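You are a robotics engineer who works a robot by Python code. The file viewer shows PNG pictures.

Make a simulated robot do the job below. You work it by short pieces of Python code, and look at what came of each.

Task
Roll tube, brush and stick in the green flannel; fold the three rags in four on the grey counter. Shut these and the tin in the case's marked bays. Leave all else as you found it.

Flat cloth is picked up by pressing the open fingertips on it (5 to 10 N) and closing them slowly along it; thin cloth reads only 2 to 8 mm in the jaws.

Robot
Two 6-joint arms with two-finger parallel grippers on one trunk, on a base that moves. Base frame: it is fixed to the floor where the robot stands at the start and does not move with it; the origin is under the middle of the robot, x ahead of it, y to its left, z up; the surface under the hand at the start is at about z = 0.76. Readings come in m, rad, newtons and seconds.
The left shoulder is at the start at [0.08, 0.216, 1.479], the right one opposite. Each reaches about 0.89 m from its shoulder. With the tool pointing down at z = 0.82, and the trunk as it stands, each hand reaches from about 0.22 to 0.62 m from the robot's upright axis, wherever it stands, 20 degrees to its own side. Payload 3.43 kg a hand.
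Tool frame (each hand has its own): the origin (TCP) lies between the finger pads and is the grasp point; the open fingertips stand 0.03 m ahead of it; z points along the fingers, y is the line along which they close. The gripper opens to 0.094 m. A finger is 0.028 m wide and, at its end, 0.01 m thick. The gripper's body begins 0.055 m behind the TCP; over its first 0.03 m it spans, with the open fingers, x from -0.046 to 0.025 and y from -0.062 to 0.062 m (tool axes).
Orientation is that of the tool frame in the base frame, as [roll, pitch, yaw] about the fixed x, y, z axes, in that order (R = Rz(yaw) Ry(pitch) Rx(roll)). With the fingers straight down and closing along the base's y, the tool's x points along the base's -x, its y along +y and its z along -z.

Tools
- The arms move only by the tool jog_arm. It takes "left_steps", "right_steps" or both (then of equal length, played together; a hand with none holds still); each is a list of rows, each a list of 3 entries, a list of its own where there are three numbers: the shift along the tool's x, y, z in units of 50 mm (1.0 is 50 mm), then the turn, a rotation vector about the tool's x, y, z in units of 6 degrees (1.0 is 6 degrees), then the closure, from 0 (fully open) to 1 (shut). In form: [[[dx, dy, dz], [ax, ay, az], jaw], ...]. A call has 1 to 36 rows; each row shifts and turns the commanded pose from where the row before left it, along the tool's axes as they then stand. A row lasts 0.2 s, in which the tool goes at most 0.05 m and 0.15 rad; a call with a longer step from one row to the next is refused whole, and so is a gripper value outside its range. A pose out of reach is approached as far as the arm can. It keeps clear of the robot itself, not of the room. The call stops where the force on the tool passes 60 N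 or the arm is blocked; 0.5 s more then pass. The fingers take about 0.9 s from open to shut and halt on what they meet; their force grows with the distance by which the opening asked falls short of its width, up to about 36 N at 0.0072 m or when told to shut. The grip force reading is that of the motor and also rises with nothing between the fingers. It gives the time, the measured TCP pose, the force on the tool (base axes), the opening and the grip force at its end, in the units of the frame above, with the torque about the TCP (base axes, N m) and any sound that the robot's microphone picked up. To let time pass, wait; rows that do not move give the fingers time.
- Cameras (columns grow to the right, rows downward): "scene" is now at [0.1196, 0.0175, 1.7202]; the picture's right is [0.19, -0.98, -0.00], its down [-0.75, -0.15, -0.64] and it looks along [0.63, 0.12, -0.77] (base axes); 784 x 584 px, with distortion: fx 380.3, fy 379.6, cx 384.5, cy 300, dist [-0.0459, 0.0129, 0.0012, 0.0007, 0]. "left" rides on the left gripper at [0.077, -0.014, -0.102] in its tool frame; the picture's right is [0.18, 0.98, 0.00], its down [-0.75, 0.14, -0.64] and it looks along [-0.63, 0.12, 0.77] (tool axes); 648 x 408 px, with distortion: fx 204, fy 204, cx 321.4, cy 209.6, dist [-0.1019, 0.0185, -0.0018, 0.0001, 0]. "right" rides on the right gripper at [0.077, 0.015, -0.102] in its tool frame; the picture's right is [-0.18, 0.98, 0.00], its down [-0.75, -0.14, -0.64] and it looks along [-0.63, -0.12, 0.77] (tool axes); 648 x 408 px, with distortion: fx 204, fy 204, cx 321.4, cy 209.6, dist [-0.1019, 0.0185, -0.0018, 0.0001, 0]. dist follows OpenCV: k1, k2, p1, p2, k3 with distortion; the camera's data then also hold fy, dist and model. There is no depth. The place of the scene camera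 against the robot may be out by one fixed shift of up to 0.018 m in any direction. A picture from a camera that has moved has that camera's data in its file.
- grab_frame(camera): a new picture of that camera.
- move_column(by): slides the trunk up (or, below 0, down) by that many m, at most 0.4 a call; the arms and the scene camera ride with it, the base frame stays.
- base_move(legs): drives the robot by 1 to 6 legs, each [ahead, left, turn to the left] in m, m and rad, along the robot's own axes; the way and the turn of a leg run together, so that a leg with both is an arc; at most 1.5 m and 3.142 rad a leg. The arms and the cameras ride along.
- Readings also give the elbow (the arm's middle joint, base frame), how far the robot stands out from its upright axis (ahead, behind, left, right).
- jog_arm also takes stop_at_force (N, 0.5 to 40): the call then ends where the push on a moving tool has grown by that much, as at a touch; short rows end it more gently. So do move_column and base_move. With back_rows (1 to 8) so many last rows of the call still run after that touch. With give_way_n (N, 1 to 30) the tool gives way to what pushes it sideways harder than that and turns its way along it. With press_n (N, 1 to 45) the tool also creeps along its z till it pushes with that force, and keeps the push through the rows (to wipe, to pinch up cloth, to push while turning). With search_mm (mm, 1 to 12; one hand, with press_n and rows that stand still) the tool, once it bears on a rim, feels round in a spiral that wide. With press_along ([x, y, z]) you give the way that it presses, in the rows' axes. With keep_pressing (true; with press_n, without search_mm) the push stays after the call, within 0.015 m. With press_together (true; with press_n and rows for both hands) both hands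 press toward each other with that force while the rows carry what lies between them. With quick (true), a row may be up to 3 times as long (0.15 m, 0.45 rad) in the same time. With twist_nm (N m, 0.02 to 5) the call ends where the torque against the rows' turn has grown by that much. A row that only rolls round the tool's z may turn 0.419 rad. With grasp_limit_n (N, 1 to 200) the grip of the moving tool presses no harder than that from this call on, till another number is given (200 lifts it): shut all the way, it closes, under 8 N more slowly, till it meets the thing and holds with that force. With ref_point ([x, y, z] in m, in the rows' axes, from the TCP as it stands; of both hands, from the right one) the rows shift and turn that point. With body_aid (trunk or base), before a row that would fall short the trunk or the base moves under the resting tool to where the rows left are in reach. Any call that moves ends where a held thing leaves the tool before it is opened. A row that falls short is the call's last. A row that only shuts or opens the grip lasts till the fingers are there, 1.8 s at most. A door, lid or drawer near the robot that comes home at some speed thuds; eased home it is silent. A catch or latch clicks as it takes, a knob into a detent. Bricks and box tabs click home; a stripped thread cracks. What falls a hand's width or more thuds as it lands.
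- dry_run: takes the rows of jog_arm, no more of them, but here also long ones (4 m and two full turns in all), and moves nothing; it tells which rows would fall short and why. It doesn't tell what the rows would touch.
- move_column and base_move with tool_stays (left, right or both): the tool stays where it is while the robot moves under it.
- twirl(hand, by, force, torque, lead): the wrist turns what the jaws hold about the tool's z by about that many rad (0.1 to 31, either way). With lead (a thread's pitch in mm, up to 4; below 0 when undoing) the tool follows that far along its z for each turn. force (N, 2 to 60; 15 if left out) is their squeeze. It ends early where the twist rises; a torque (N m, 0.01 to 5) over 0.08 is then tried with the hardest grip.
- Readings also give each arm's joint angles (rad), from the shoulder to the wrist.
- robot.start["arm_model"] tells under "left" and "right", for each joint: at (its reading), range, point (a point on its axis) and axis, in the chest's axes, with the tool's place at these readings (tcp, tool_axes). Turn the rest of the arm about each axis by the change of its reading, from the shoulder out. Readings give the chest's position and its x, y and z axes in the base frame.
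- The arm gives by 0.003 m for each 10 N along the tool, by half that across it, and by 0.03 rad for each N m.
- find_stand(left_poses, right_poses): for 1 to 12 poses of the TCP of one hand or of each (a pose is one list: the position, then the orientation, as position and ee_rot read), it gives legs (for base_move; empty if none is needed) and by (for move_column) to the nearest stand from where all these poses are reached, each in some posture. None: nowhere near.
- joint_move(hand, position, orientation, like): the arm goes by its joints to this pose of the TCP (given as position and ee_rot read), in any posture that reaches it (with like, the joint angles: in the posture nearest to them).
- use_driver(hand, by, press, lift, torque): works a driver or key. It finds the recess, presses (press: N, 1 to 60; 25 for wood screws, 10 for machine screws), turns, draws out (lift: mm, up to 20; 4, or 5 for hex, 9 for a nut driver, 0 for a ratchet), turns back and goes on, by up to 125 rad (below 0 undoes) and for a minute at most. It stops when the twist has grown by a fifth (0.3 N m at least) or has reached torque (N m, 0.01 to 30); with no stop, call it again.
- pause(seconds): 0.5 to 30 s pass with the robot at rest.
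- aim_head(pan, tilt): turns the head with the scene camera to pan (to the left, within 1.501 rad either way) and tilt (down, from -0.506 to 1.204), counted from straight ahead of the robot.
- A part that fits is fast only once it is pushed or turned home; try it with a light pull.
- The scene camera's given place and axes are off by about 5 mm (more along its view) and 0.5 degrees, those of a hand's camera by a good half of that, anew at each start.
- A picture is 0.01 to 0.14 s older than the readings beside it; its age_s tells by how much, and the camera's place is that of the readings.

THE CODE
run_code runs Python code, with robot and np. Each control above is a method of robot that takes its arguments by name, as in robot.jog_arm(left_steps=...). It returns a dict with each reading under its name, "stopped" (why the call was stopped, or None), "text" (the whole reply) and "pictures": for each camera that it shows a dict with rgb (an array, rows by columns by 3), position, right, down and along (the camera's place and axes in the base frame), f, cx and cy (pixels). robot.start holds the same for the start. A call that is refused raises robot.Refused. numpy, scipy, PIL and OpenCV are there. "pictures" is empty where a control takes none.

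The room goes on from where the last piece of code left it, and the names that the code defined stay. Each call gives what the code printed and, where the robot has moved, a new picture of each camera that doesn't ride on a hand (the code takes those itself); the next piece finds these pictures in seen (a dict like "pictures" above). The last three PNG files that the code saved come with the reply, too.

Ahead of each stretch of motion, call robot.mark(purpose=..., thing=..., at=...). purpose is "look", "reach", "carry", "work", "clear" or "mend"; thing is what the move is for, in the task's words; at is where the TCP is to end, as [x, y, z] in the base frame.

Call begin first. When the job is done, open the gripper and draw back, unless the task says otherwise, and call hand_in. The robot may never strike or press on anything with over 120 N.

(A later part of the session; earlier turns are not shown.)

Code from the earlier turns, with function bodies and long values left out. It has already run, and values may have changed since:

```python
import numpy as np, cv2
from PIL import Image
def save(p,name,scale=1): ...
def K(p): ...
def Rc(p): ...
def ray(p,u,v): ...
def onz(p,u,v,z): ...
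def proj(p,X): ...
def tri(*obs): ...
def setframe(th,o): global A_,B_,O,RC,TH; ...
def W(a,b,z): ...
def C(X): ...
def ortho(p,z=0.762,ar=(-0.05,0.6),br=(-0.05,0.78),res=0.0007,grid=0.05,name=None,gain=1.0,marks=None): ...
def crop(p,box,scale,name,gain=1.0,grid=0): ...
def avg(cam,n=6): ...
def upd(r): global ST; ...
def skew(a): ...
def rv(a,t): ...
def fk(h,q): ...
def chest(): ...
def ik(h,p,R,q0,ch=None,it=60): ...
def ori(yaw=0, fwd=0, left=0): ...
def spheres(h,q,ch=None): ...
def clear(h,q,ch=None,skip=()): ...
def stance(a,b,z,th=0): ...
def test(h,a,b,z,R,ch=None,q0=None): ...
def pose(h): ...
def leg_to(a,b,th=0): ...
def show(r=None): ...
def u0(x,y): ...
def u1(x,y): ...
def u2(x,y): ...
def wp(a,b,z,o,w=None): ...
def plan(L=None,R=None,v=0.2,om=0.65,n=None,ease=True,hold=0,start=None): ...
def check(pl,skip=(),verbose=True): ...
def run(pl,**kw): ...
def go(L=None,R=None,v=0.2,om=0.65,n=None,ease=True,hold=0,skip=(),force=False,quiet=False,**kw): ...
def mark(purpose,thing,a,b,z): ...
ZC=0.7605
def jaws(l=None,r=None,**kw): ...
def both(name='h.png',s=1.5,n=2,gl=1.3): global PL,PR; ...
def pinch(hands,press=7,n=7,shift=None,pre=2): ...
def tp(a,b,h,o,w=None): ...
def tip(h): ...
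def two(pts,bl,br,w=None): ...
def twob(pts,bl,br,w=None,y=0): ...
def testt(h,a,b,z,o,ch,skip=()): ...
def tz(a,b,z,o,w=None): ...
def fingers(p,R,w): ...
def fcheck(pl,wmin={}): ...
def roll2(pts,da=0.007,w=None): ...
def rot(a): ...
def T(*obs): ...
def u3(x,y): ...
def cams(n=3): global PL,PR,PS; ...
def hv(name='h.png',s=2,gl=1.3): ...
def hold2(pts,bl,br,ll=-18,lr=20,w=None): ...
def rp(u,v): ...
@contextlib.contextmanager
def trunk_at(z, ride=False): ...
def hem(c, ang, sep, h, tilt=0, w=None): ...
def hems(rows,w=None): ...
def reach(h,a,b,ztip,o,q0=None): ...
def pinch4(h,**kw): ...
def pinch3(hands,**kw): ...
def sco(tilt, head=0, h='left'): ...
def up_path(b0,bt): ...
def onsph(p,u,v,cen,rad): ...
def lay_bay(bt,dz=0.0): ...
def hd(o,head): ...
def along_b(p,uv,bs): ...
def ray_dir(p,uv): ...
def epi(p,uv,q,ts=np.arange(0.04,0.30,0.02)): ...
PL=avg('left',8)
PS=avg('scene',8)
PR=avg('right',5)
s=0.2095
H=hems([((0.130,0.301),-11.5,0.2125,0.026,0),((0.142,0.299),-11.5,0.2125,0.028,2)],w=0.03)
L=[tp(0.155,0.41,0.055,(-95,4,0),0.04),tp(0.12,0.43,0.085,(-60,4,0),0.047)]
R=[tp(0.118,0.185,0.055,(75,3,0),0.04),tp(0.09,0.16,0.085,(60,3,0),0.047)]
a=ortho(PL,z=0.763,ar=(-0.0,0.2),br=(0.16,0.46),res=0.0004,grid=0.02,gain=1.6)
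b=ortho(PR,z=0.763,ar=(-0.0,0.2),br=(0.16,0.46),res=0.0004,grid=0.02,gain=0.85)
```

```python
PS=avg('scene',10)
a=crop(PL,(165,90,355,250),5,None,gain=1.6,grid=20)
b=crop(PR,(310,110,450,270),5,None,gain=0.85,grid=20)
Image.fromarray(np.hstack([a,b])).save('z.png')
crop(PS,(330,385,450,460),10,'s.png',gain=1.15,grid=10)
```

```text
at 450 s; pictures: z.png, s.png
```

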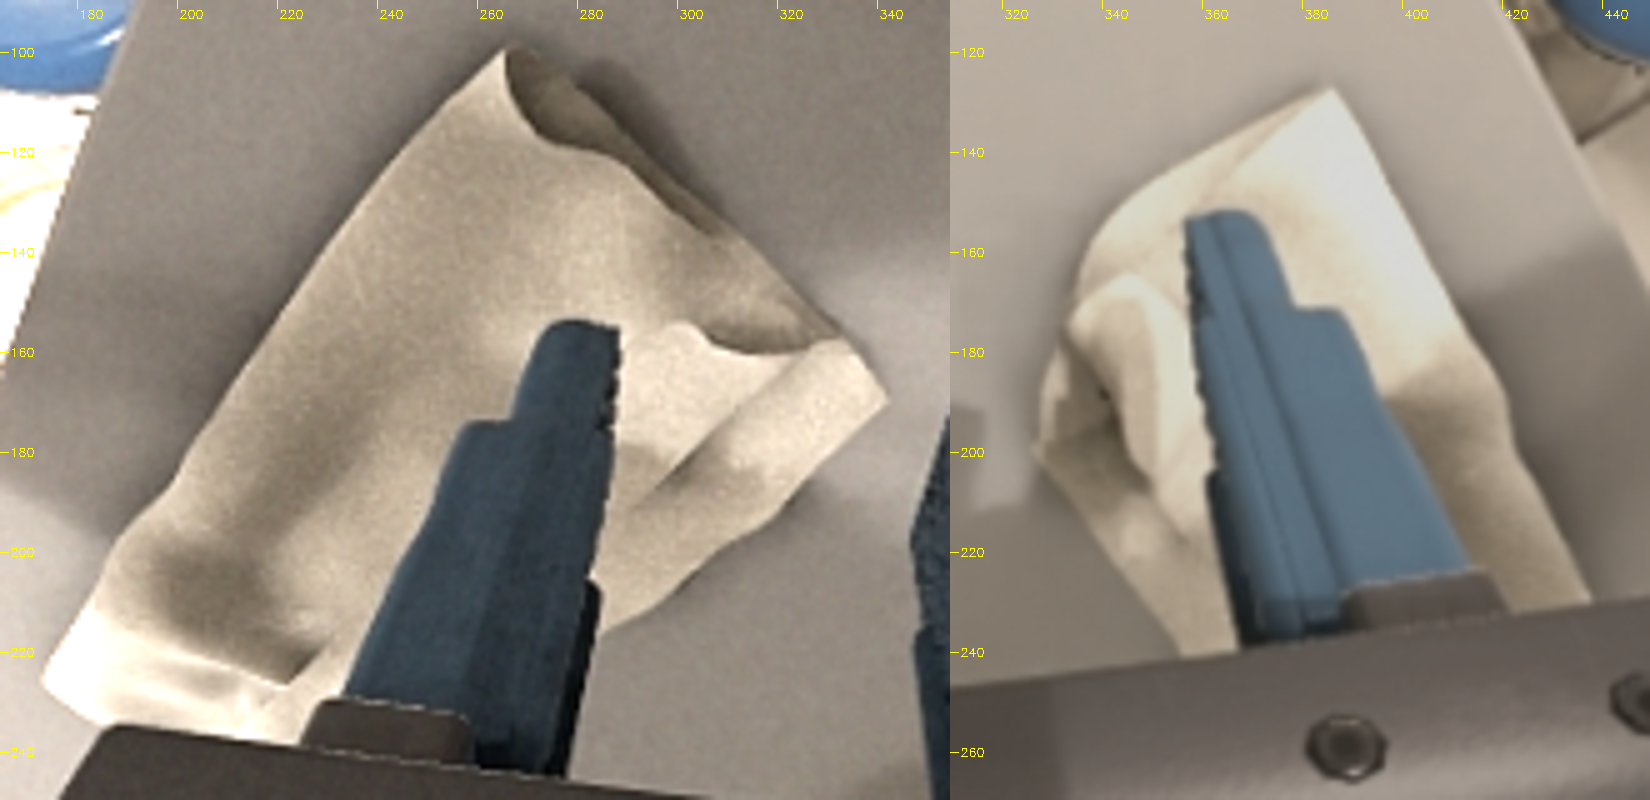

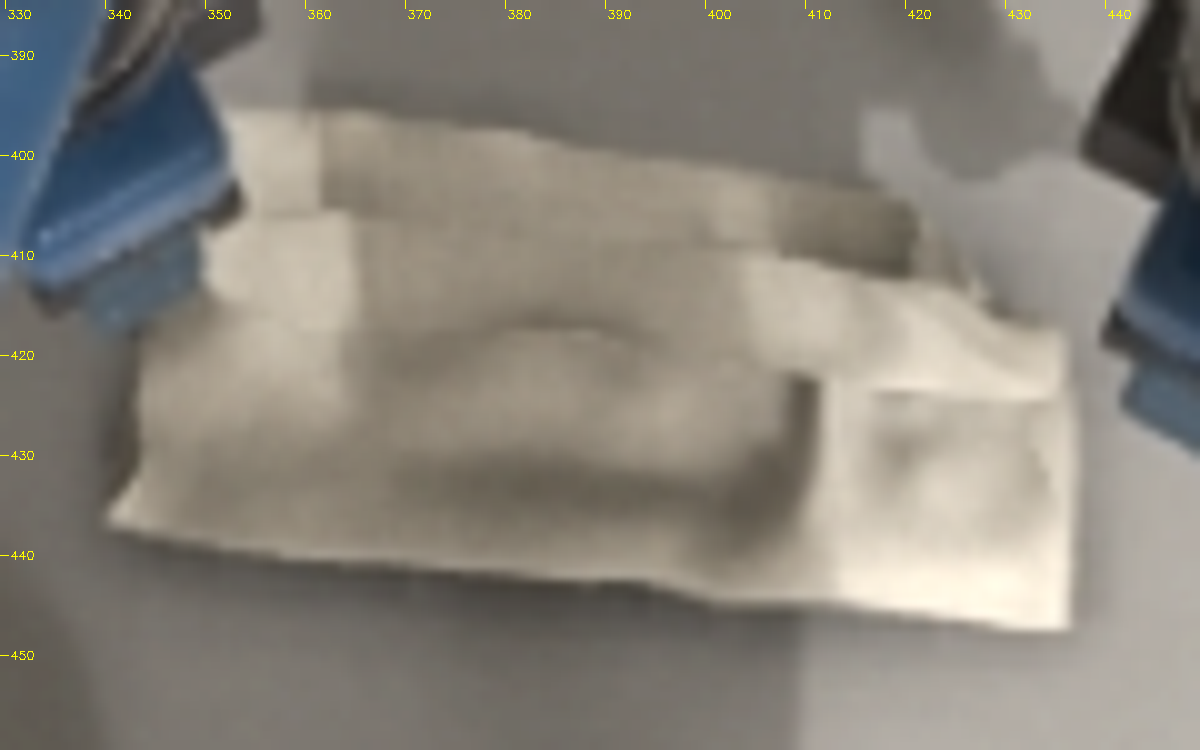

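```python
def skim(an,b,hn,yaw,th=7,w=0.056):
    t=np.radians(th)
    return tp(an+w/2*np.cos(t),b,hn+w/2*np.sin(t),(yaw,th,0),w)
mark('mend','white rag',0.19,0.382,ZC+0.04)
L1=[skim(0.097,0.40,0.04,-90),skim(0.098,0.389,0.012,-97),skim(0.101,0.388,0.0032,-97)]
R1=[skim(0.078,0.205,0.04,80),skim(0.079,0.222,0.012,83),skim(0.082,0.222,0.0032,83)]
L2=[skim(0.13,0.385,0.003,-97,8),skim(0.162,0.381,0.004,-97,10)]
R2=[skim(0.11,0.218,0.003,83,8),skim(0.141,0.213,0.004,83,10)]
check(plan(L1+L2,R1+R2,0.1,0.6,None,True,0),('counter',))
go(L=L1,R=R1,v=0.12)
cams(3)
a=crop(PL,(230,110,400,260),5,None,gain=1.7,grid=20)
b=crop(PR,(250,110,420,260),5,None,gain=0.9,grid=20)
Image.fromarray(np.hstack([a,b])).save('z.png')
```

```text
left rows 11 ikerr 0.0001@1 clear (0.052, 'fore-shelf', 0) dq 0.12 qend [-0.37  0.34  0.77 -0.08 -0.95 -1.29]
right rows 11 ikerr 0.0001@1 clear (0.077, 'fore-shelf', 0) dq 0.11 qend [-0.29  0.21  0.97 -0.06 -1.01 -1.13]
arm-arm (0.071, 'body', 'body', 7)
left rows 7 ikerr 0.0001@1 clear (0.052, 'fore-shelf', 0) dq 0.11 qend [-0.4   0.16  1.03 -0.05 -1.08 -1.28]
right rows 7 ikerr 0.0000@6 clear (0.077, 'fore-shelf', 0) dq 0.09 qend [-0.35  0.08  1.14 -0.05 -1.1  -1.08]
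arm-arm (0.071, 'body', 'body', 7)
t=452.1 stopped=None
 left C=[0.1246 0.3883 0.7967] w=0.0556 gf=0.0 F=[-1.3  1.5  1.2]
 right C=[0.105  0.2216 0.7965] w=0.0554 gf=0.1 F=[ 0.8 -0.1 -1.5]
 chest [-0.328  0.316  1.503]
 left joints allow a turn about the tool's z of: [1.745, -4.189]
 right joints allow a turn about the tool's z of: [4.014, -1.92]
at 452 s; pictures: scene, z.png
```

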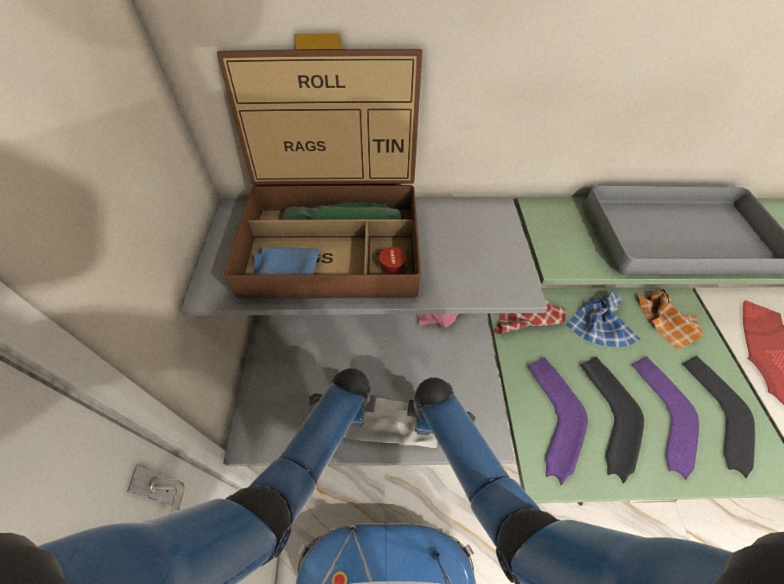

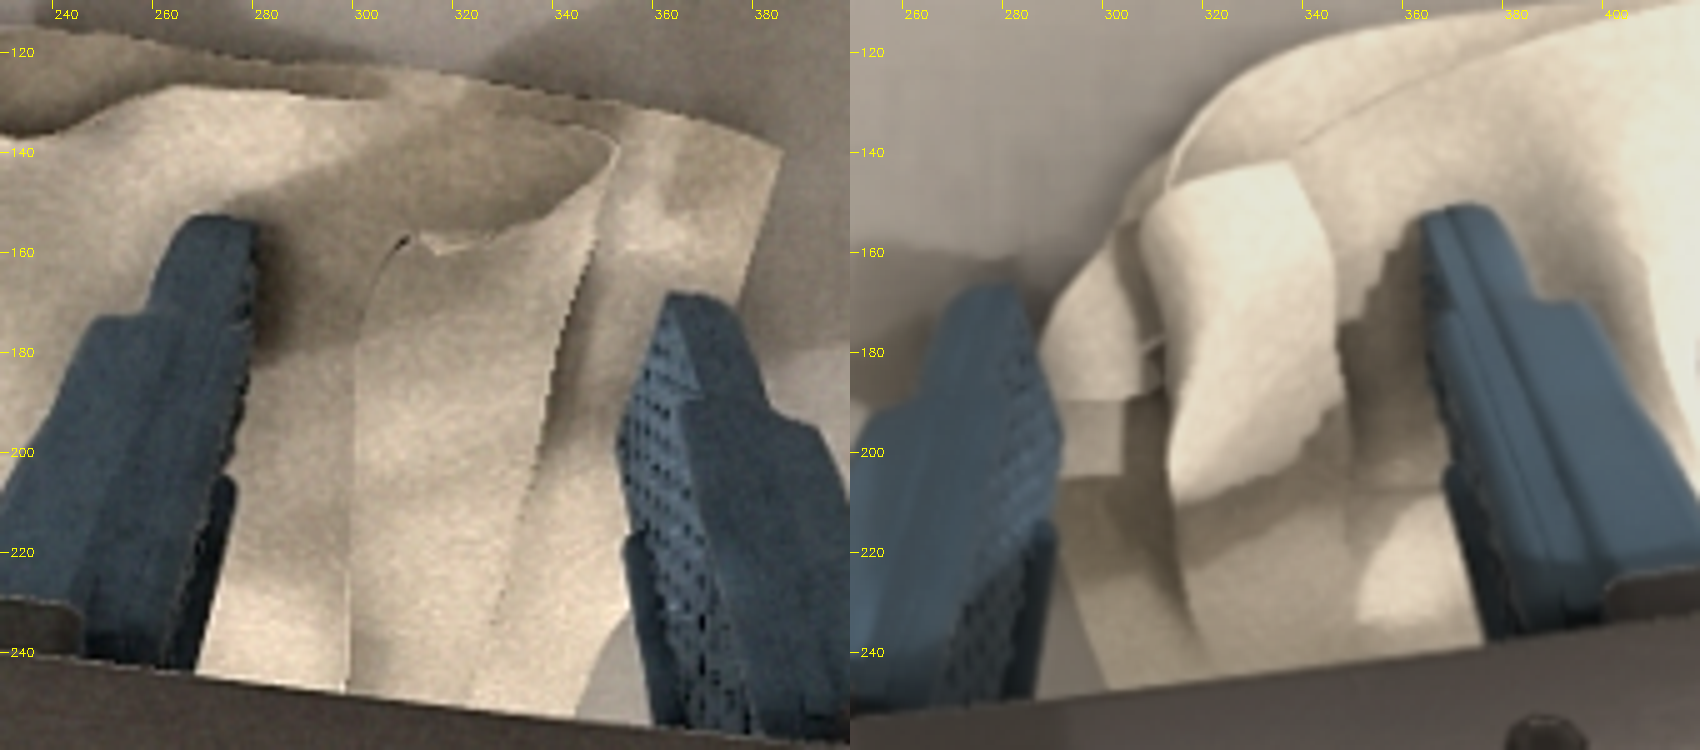

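```python
go(L=L2,R=R2,v=0.07)
cams(3)
a=crop(PL,(180,90,400,260),4,None,gain=1.7,grid=20)
b=crop(PR,(250,90,470,260),4,None,gain=0.9,grid=20)
Image.fromarray(np.hstack([a,b])).save('z.png')
ortho(PS,z=0.763,ar=(-0.04,0.22),br=(0.12,0.52),res=0.0004,grid=0.02,gain=1.1,name='o.png')
```

```text
left rows 6 ikerr 0.0001@6 clear (0.07, 'fore-shelf', 6) dq 0.06 qend [-0.37  0.34  0.77 -0.08 -0.95 -1.29]
right rows 6 ikerr 0.0001@1 clear (0.08, 'fore-shelf', 6) dq 0.04 qend [-0.29  0.21  0.96 -0.06 -1.01 -1.13]
arm-arm (0.072, 'body', 'body', 0)
t=454.4 stopped=None
 left C=[0.1846 0.3805 0.7994] w=0.0556 gf=0.1 F=[ 0.2 -0.3  1.7]
 right C=[0.163  0.2135 0.799 ] w=0.0554 gf=0.0 F=[-0.6  0.7 -2.8]
 chest [-0.327  0.316  1.503]
 left joints allow a turn about the tool's z of: [1.745, -4.189]
 right joints allow a turn about the tool's z of: [4.014, -1.745]
at 454 s; pictures: scene, z.png, o.png
```

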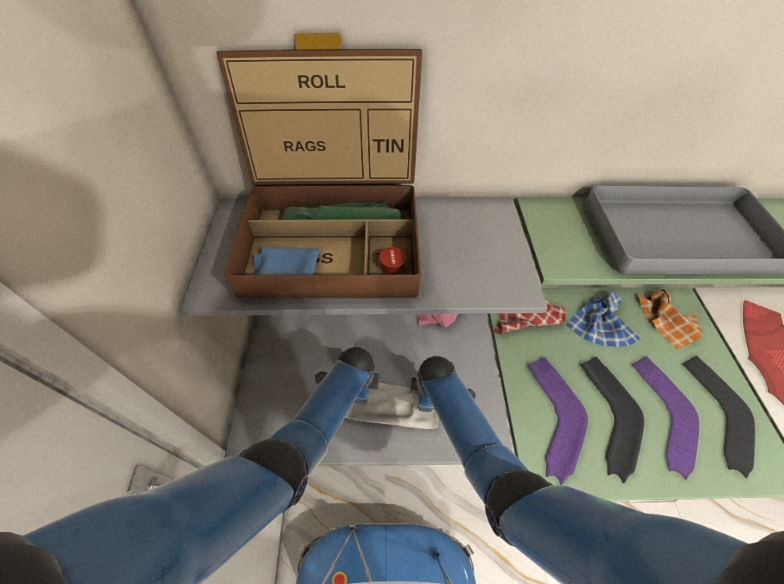

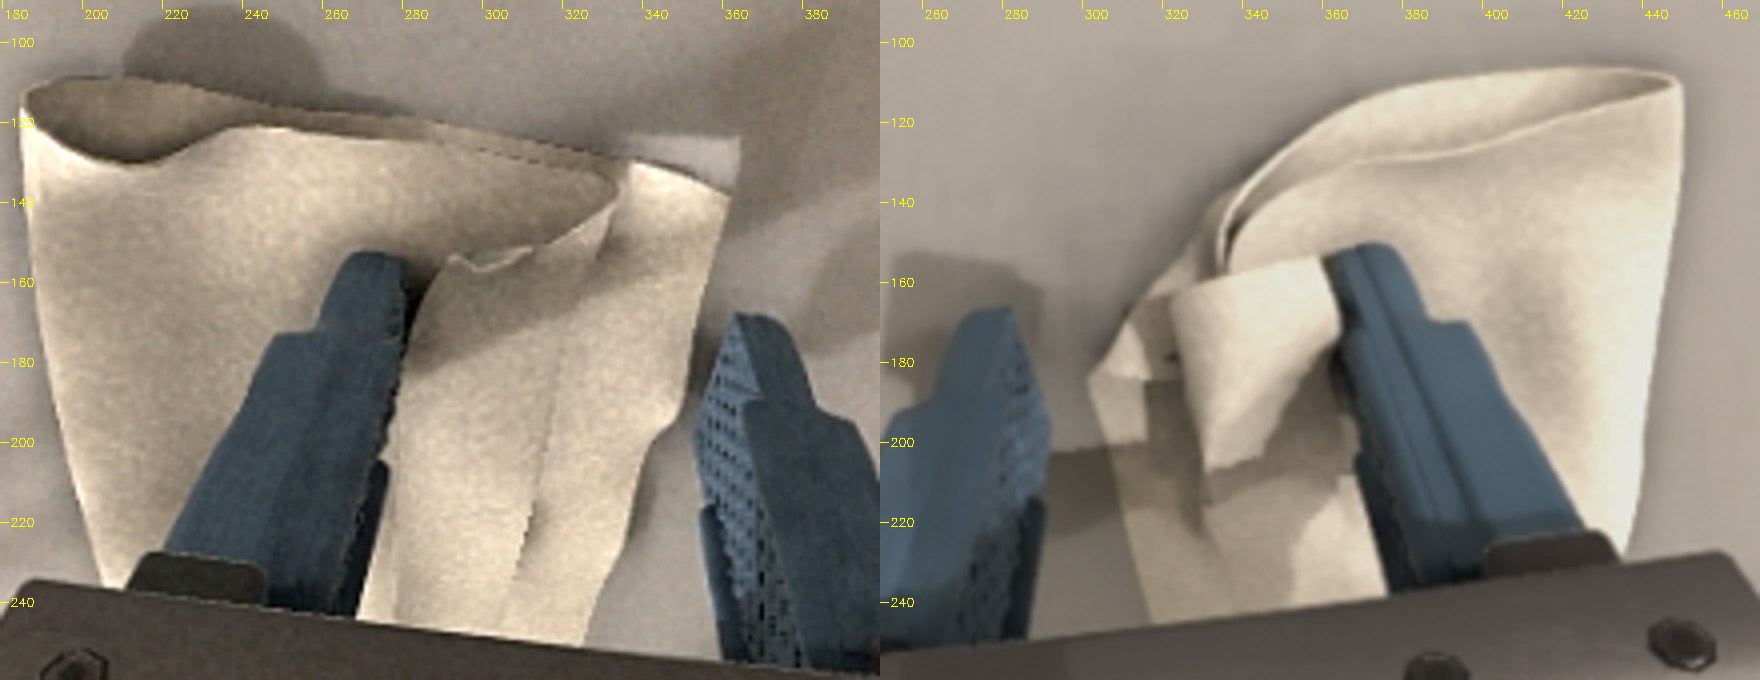

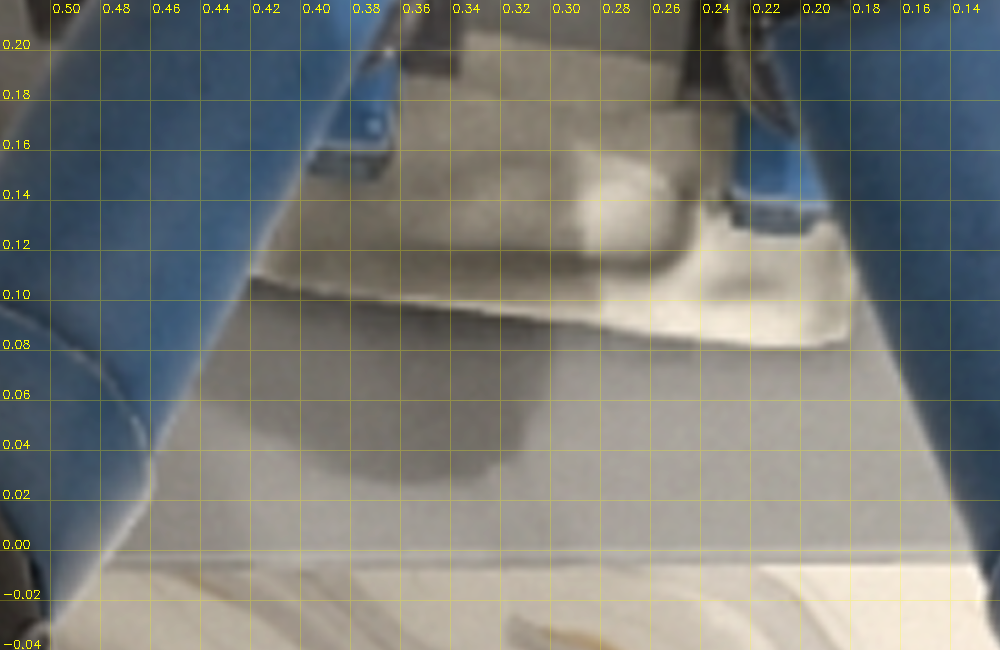

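```python
z=[0,0,0]
r=robot.jog_arm(left_steps=[[z,z,1-0.056/0.094]]*2,press_n=5,keep_pressing=True); upd(r); show(r); print(tip('left'))
R3=[skim(0.165,0.210,0.0035,83,11),skim(0.19,0.207,0.005,83,13)]
go(R=R3,v=0.06)
cams(3)
a=crop(PL,(180,90,400,260),4,None,gain=1.7,grid=20)
b=crop(PR,(280,90,500,260),4,None,gain=0.9,grid=20)
Image.fromarray(np.hstack([a,b])).save('z.png')
ortho(PS,z=0.763,ar=(0.0,0.26),br=(0.12,0.52),res=0.0004,grid=0.02,gain=1.1,name='o.png')
```

```text
t=454.9 stopped=None
 left C=[0.1848 0.3805 0.7983] w=0.0556 gf=0.0 F=[-1.   0.6  1.8]
 right C=[0.1633 0.2135 0.7988] w=0.0554 gf=0.1 F=[-1.6  0.5 -2.8]
 chest [-0.327  0.316  1.503]
 left joints allow a turn about the tool's z of: [1.745, -4.189]
[0.1899 0.3804 0.0082]
right rows 5 ikerr 0.0001@5 clear (0.06, 'fore-shelf', 5) dq 0.06 qend [-0.25  0.34  0.77 -0.07 -0.89 -1.16]
arm-arm (0.072, 'body', 'body', 0)
t=456.4 stopped=None
 left C=[0.1848 0.3804 0.798 ] w=0.0555 gf=0.1 F=[-1.   1.   4.3]
 right C=[0.2102 0.2074 0.8016] w=0.0554 gf=0.0 F=[-1.2  0.  -2.3]
 chest [-0.328  0.316  1.503]
 right joints allow a turn about the tool's z of: [4.014, -1.745]
at 457 s; pictures: scene, z.png, o.png
```

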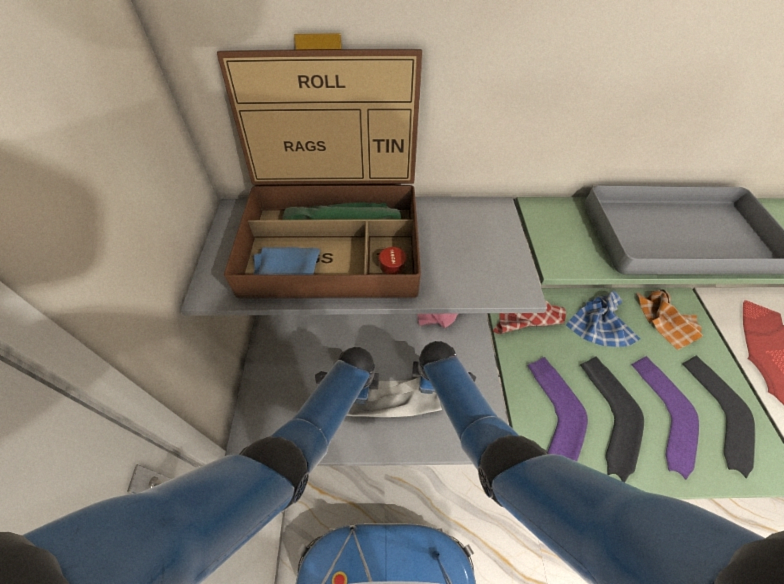

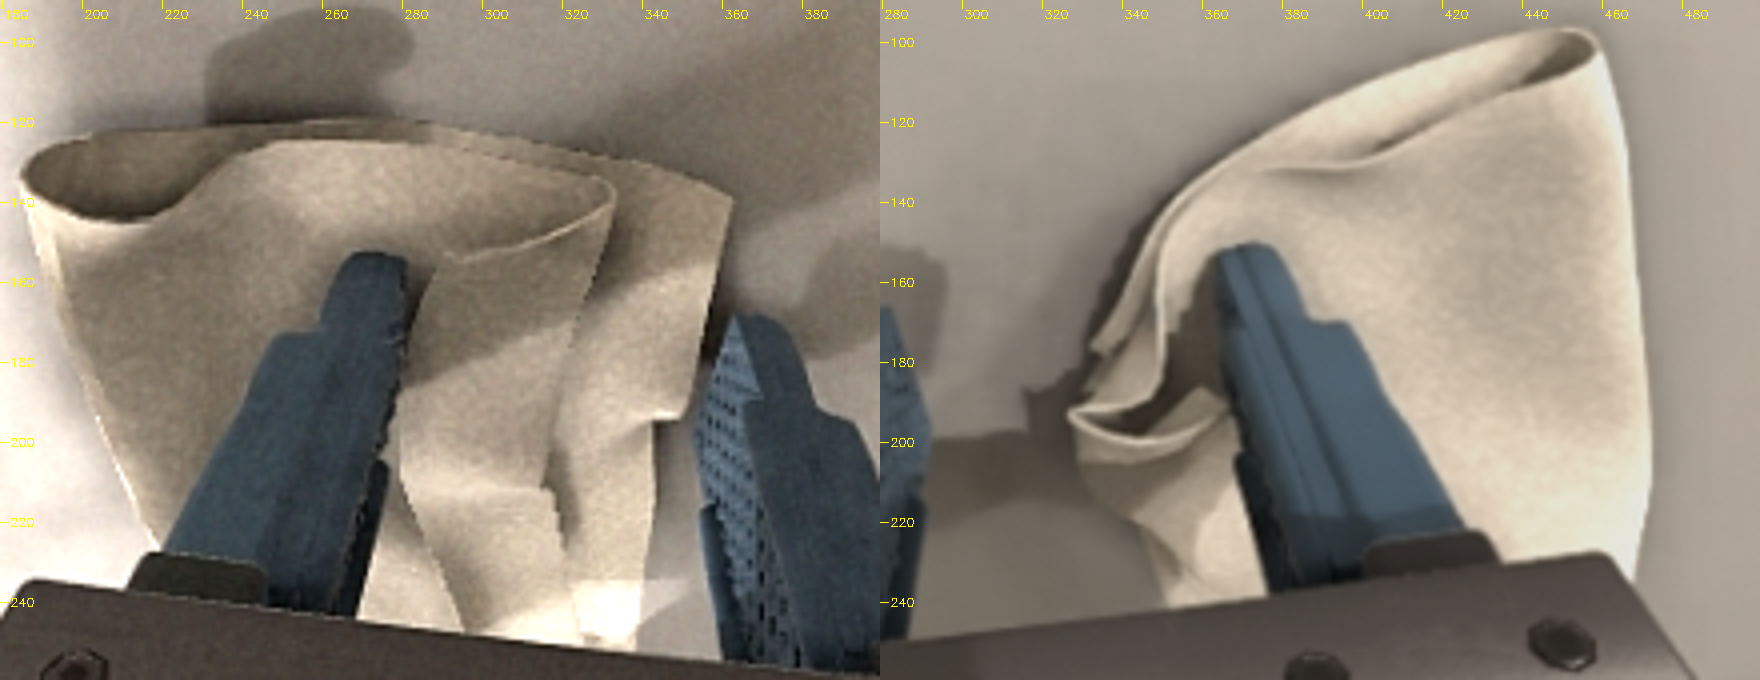

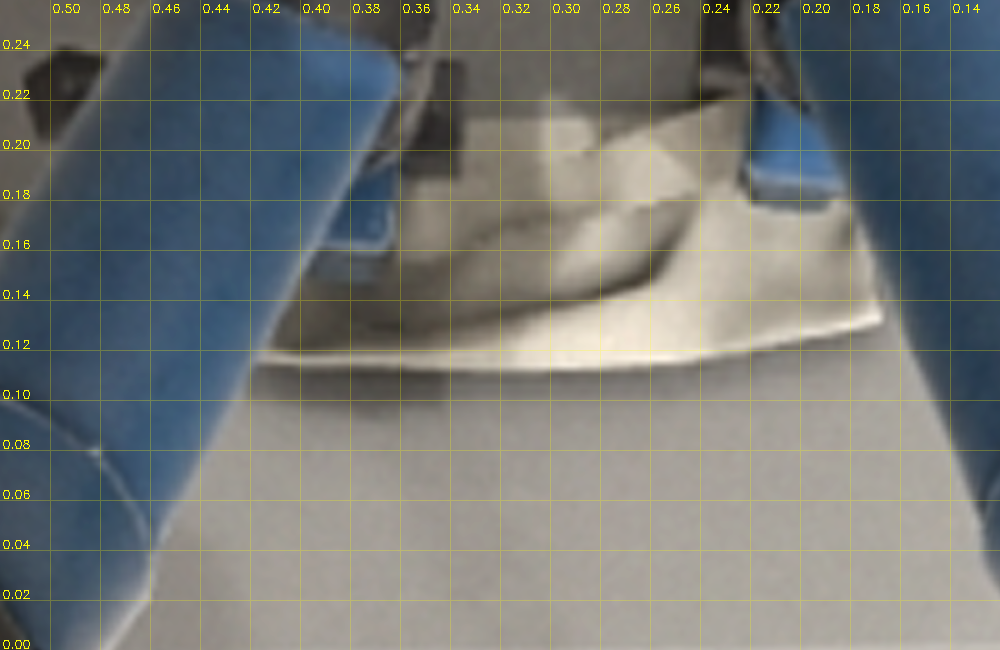

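```python
L=[tp(0.185,0.385,0.035,(-95,10,0),0.056),tp(0.135,0.44,0.085,(-60,8,0),0.05)]
R=[tp(0.21,0.203,0.035,(83,13,0),0.056),tp(0.145,0.14,0.085,(55,9,0),0.05)]
mark('clear','white rag',0.13,0.44,ZC+0.115)
go(L=L,R=R,v=0.14)
cams(4); PS=avg('scene',8)
a=crop(PL,(190,100,400,270),4,None,gain=1.7,grid=20)
b=crop(PR,(260,100,470,270),4,None,gain=0.9,grid=20)
Image.fromarray(np.hstack([a,b])).save('z.png')
ortho(PS,z=0.763,ar=(0.04,0.28),br=(0.12,0.48),res=0.0003,grid=0.02,gain=1.1,name='o.png')
```

```text
left rows 7 ikerr 0.0001@7 clear (0.037, 'fore-shelf', 3) dq 0.16 qend [-0.26  0.03  1.45 -0.04 -1.35 -0.78]
right rows 7 ikerr 0.0000@2 clear (0.029, 'fore-shelf', 4) dq 0.15 qend [-0.11  0.02  1.46 -0.02 -1.33 -0.85]
arm-arm (0.073, 'body', 'body', 0)
t=458.9 stopped=None
 left C=[0.1307 0.4395 0.8737] w=0.0496 gf=0.2 F=[ 1.2 -0.   2.4]
 right C=[0.1401 0.14   0.8745] w=0.0494 gf=0.1 F=[-0.3  0.1 -3.7]
 chest [-0.327  0.316  1.503]
 left joints allow a turn about the tool's z of: [2.094, -3.665]
 right joints allow a turn about the tool's z of: [3.84, -2.094]
at 459 s; pictures: scene, z.png, o.png
```

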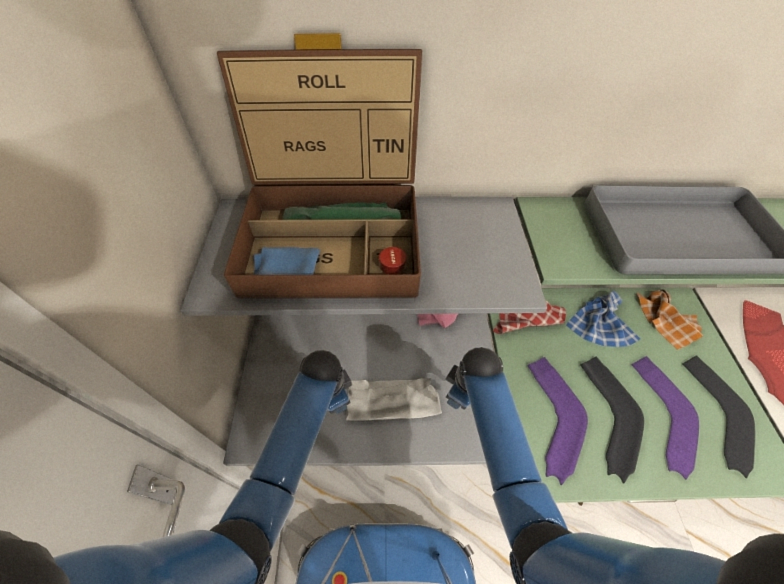

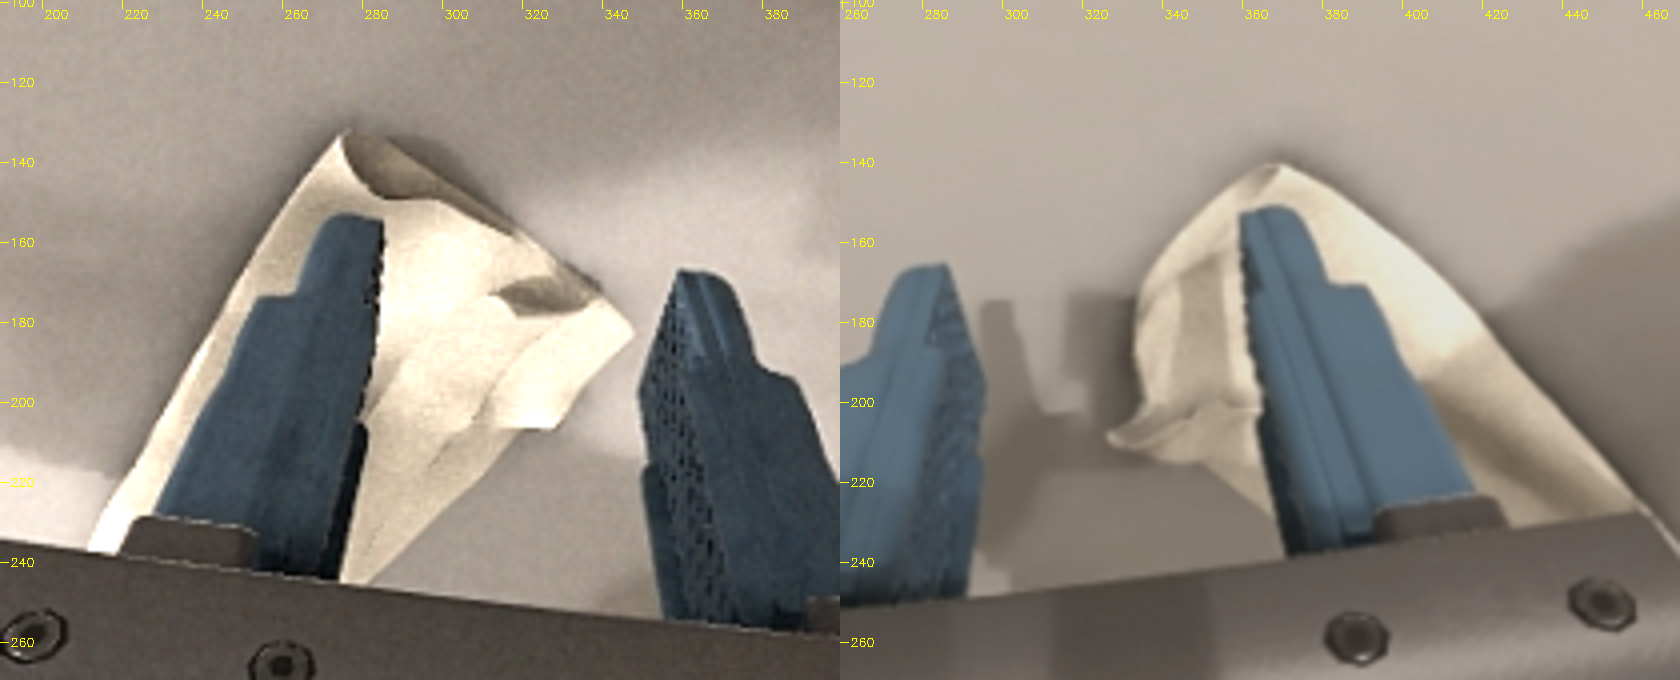

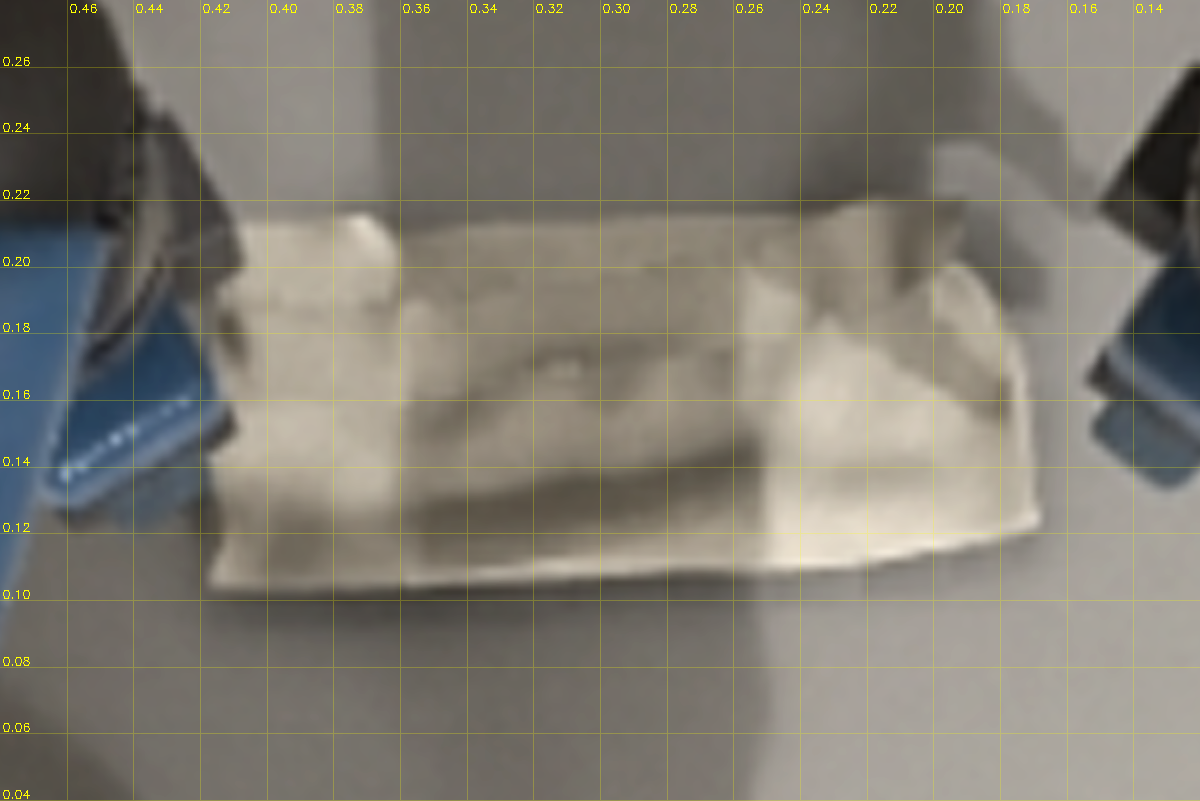

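```python
mark('reach','white rag',0.143,0.397,ZC+0.032)
go(L=[tp(0.14,0.415,0.06,(-25,4,-2),0.047),tp(0.143,0.399,0.025,(0,0,-3),0.047)],
   R=[tp(0.11,0.11,0.095,(50,10,0),0.047),tp(0.08,0.08,0.10,(45,12,0),0.047)],v=0.15,om=0.7)
cams(3)
a=ortho(PL,z=0.762,ar=(0.08,0.24),br=(0.33,0.47),res=0.0002,grid=0.01,gain=1.5)
b=crop(PL,(230,70,430,270),4,None,gain=1.5,grid=20)
Image.fromarray(np.hstack([a[:800],b])).save('z.png')
```

```text
left rows 9 ikerr 0.0001@1 clear (0.044, 'fore-shelf', 4) dq 0.14 qend [-0.3   0.24  0.99  0.05 -1.22  0.28]
right rows 9 ikerr 0.0001@9 clear (0.049, 'fore-shelf', 0) dq 0.04 qend [ 0.08 -0.2   1.73  0.02 -1.32 -0.86]
arm-arm (0.16, 'body', 'body', 2)
t=461.2 stopped=None
 left C=[0.1432 0.4016 0.8156] w=0.0466 gf=0.1 F=[0.3 2.  1.9]
 right C=[0.0739 0.08   0.8897] w=0.0464 gf=0.1 F=[-2.4  1.9 -2.4]
 chest [-0.327  0.316  1.503]
 left joints allow a turn about the tool's z of: [3.142, -2.618]
 right joints allow a turn about the tool's z of: [3.84, -2.094]
at 461 s; pictures: scene, z.png
```

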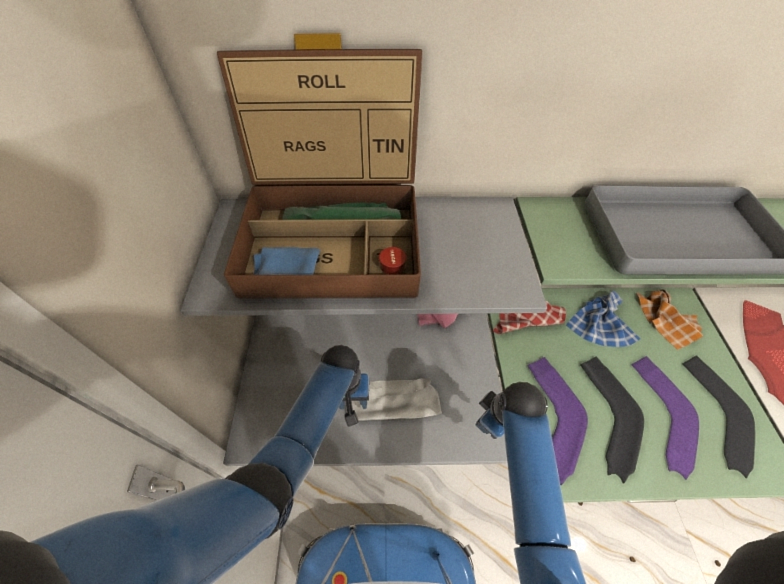

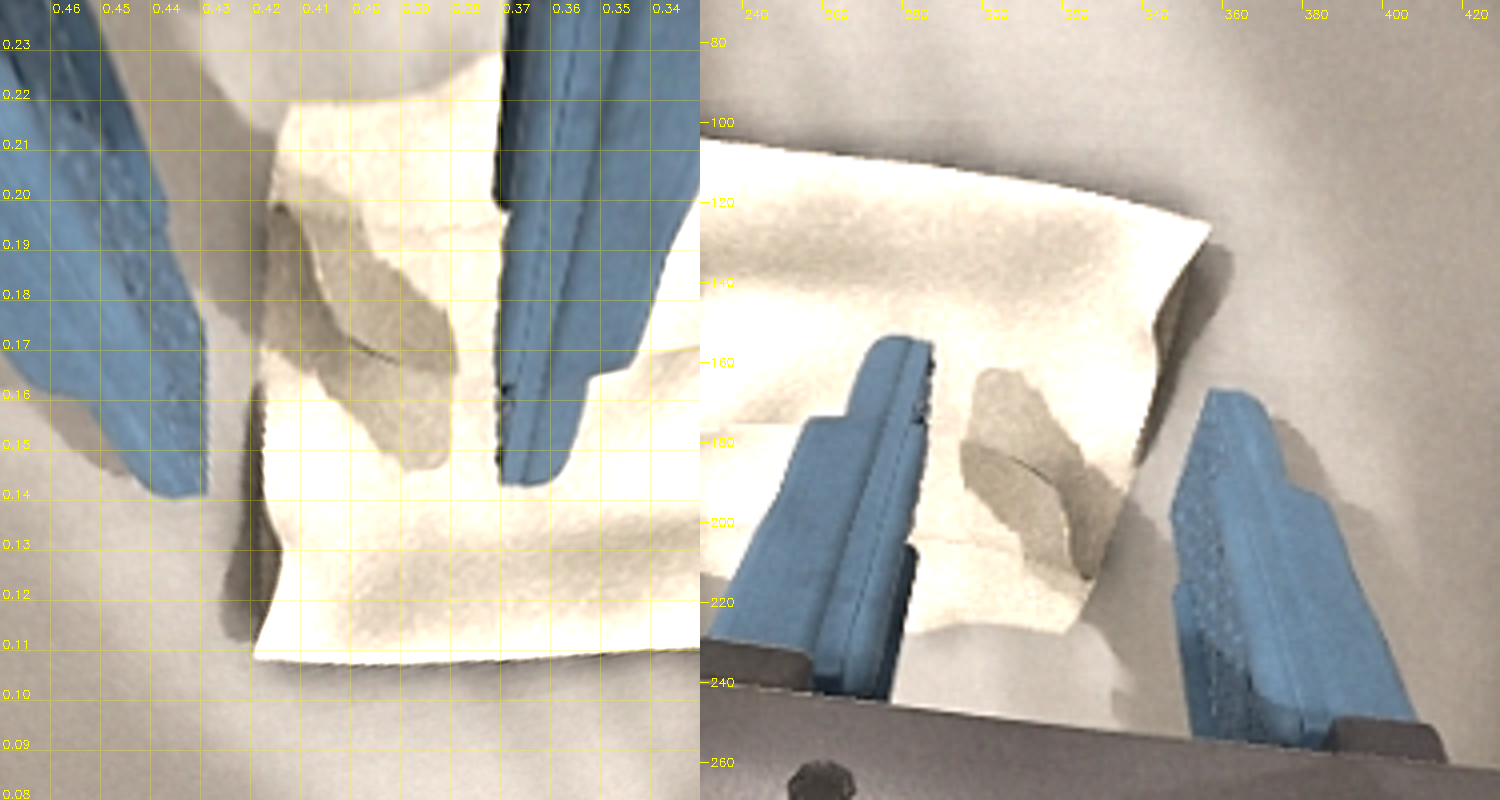

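```python
go(L=[tp(0.148,0.4025,0.0025,(0,0,-3),0.044)],v=0.08,quiet=True)
z=[0,0,0]
r=robot.jog_arm(left_steps=[[z,z,1-0.044/0.094]]*3,press_n=7); upd(r); show(r)
tq=np.array(r['left_ft_torque']); print(tip('left'), tq@A_, tq@B_)
cams(2)
crop(PL,(230,70,430,270),4,'z.png',gain=1.3,grid=20)
```

```text
t=463.2 stopped=None
 left C=[0.1475 0.4039 0.7919] w=0.0436 gf=0.1 F=[-0.7  2.   4.8]
 right C=[0.0738 0.08   0.89  ] w=0.0464 gf=0.2 F=[-2.2  1.8 -2.4]
 chest [-0.328  0.316  1.503]
 left joints allow a turn about the tool's z of: [3.142, -2.618]
[0.1475 0.4024 0.0014] -0.10891382749733582 -0.10741405019773055
at 463 s; pictures: scene, z.png
```

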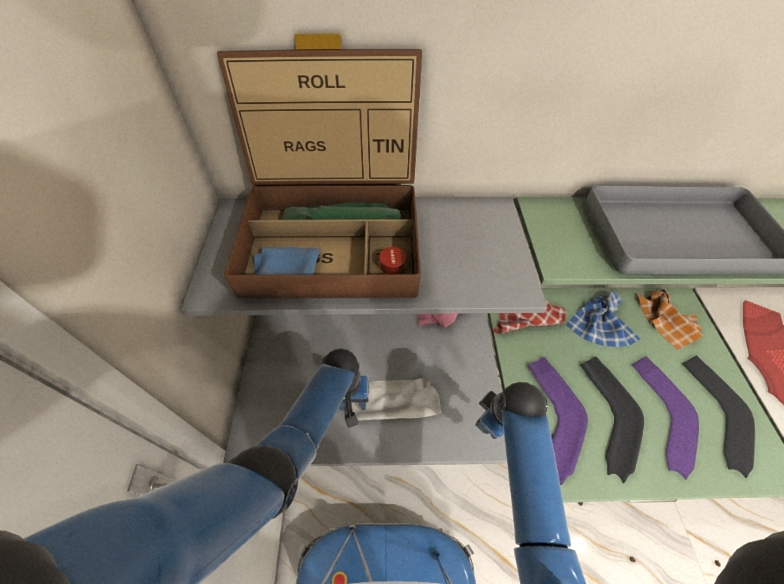

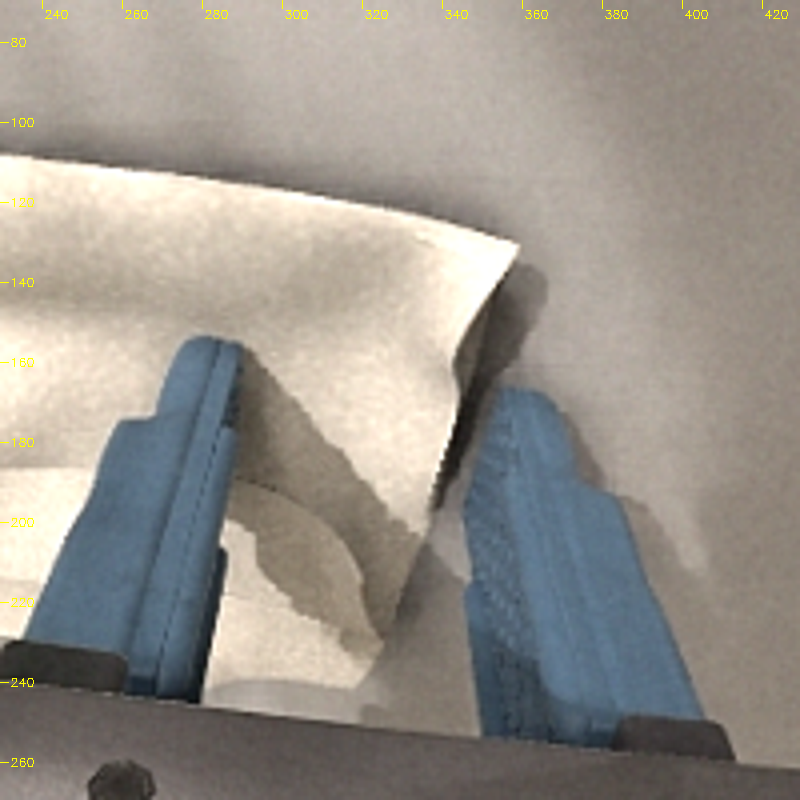

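```python
mark('work','white rag',0.148,0.383,ZC+0.031)
r=pinch4('left',press=8,n=5,pre=2,wend=0.016,dy=-0.5)
cams(2)
crop(PL,(230,70,430,270),4,'z.png',gain=1.2,grid=20)
print(tip('left'))
```

```text
t=465.2 stopped=None
 left C=[0.1483 0.3838 0.7916] w=0.0034 gf=36.0 F=[-1.   5.3  6.8]
 right C=[0.0737 0.0799 0.8899] w=0.0464 gf=0.0 F=[-3.1  1.7 -0.2]
 chest [-0.328  0.316  1.503]
 left joints allow a turn about the tool's z of: [3.316, -2.618]
[0.1485 0.3823 0.0011]
at 465 s; pictures: scene, z.png
```

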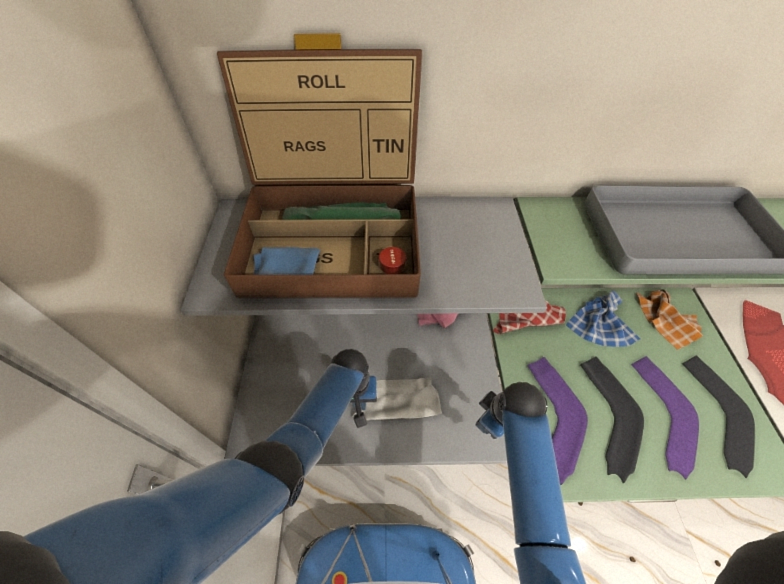

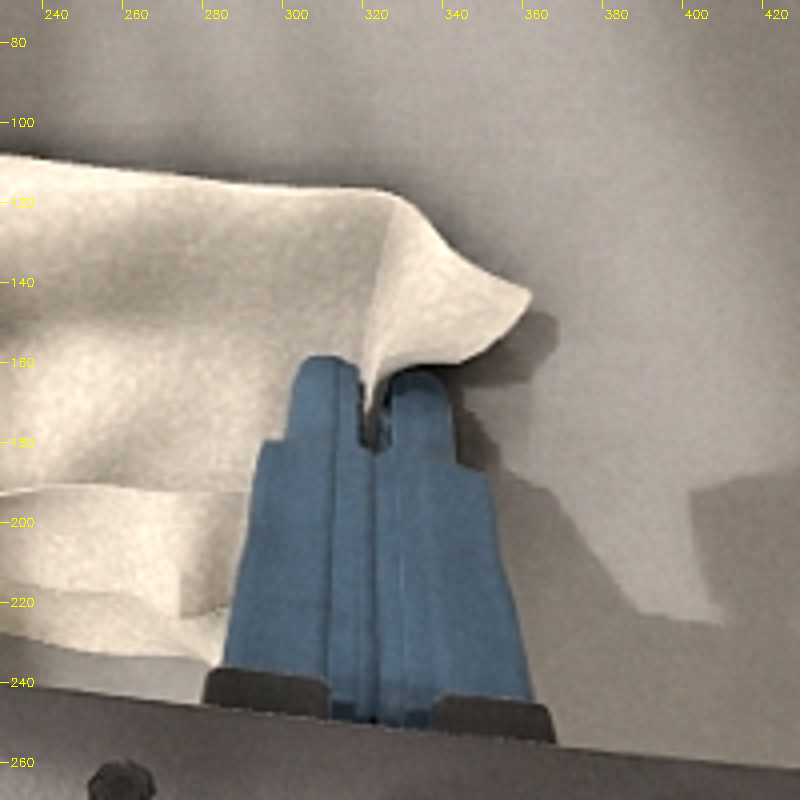

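```python
mark('work','white rag',0.03,0.49,ZC+0.265)
go(L=[tp(0.143,0.383,0.04,(0,0,-2)),tp(0.105,0.405,0.14,(0,1,0)),tp(0.055,0.455,0.215,(0,1,0)),tp(0.032,0.49,0.235,(0,0,0))],v=0.15,hold=2)
cams(3)
crop(PL,(230,30,430,270),4,'z.png',gain=1.3,grid=20)
crop(PS,(250,350,410,490),6,'s.png',gain=1.2,grid=10)
hv('h.png')
```

```text
left rows 13 ikerr 0.0001@2 clear (0.029, 'fore-shelf', 3) dq 0.19 qend [-0.15 -0.16  2.14  0.   -1.97  0.15]
arm-arm (0.187, 'body', 'body', 3)
t=467.9 stopped=None
 left C=[0.0326 0.4906 1.0235] w=0.0034 gf=35.9 F=[ 1.8 -0.5  0.2]
 right C=[0.0741 0.08   0.8898] w=0.0464 gf=0.1 F=[-1.8  0.6 -1.4]
 chest [-0.327  0.316  1.503]
 left joints allow a turn about the tool's z of: [3.142, -2.793]
at 468 s; pictures: scene, z.png, s.png, h.png
```

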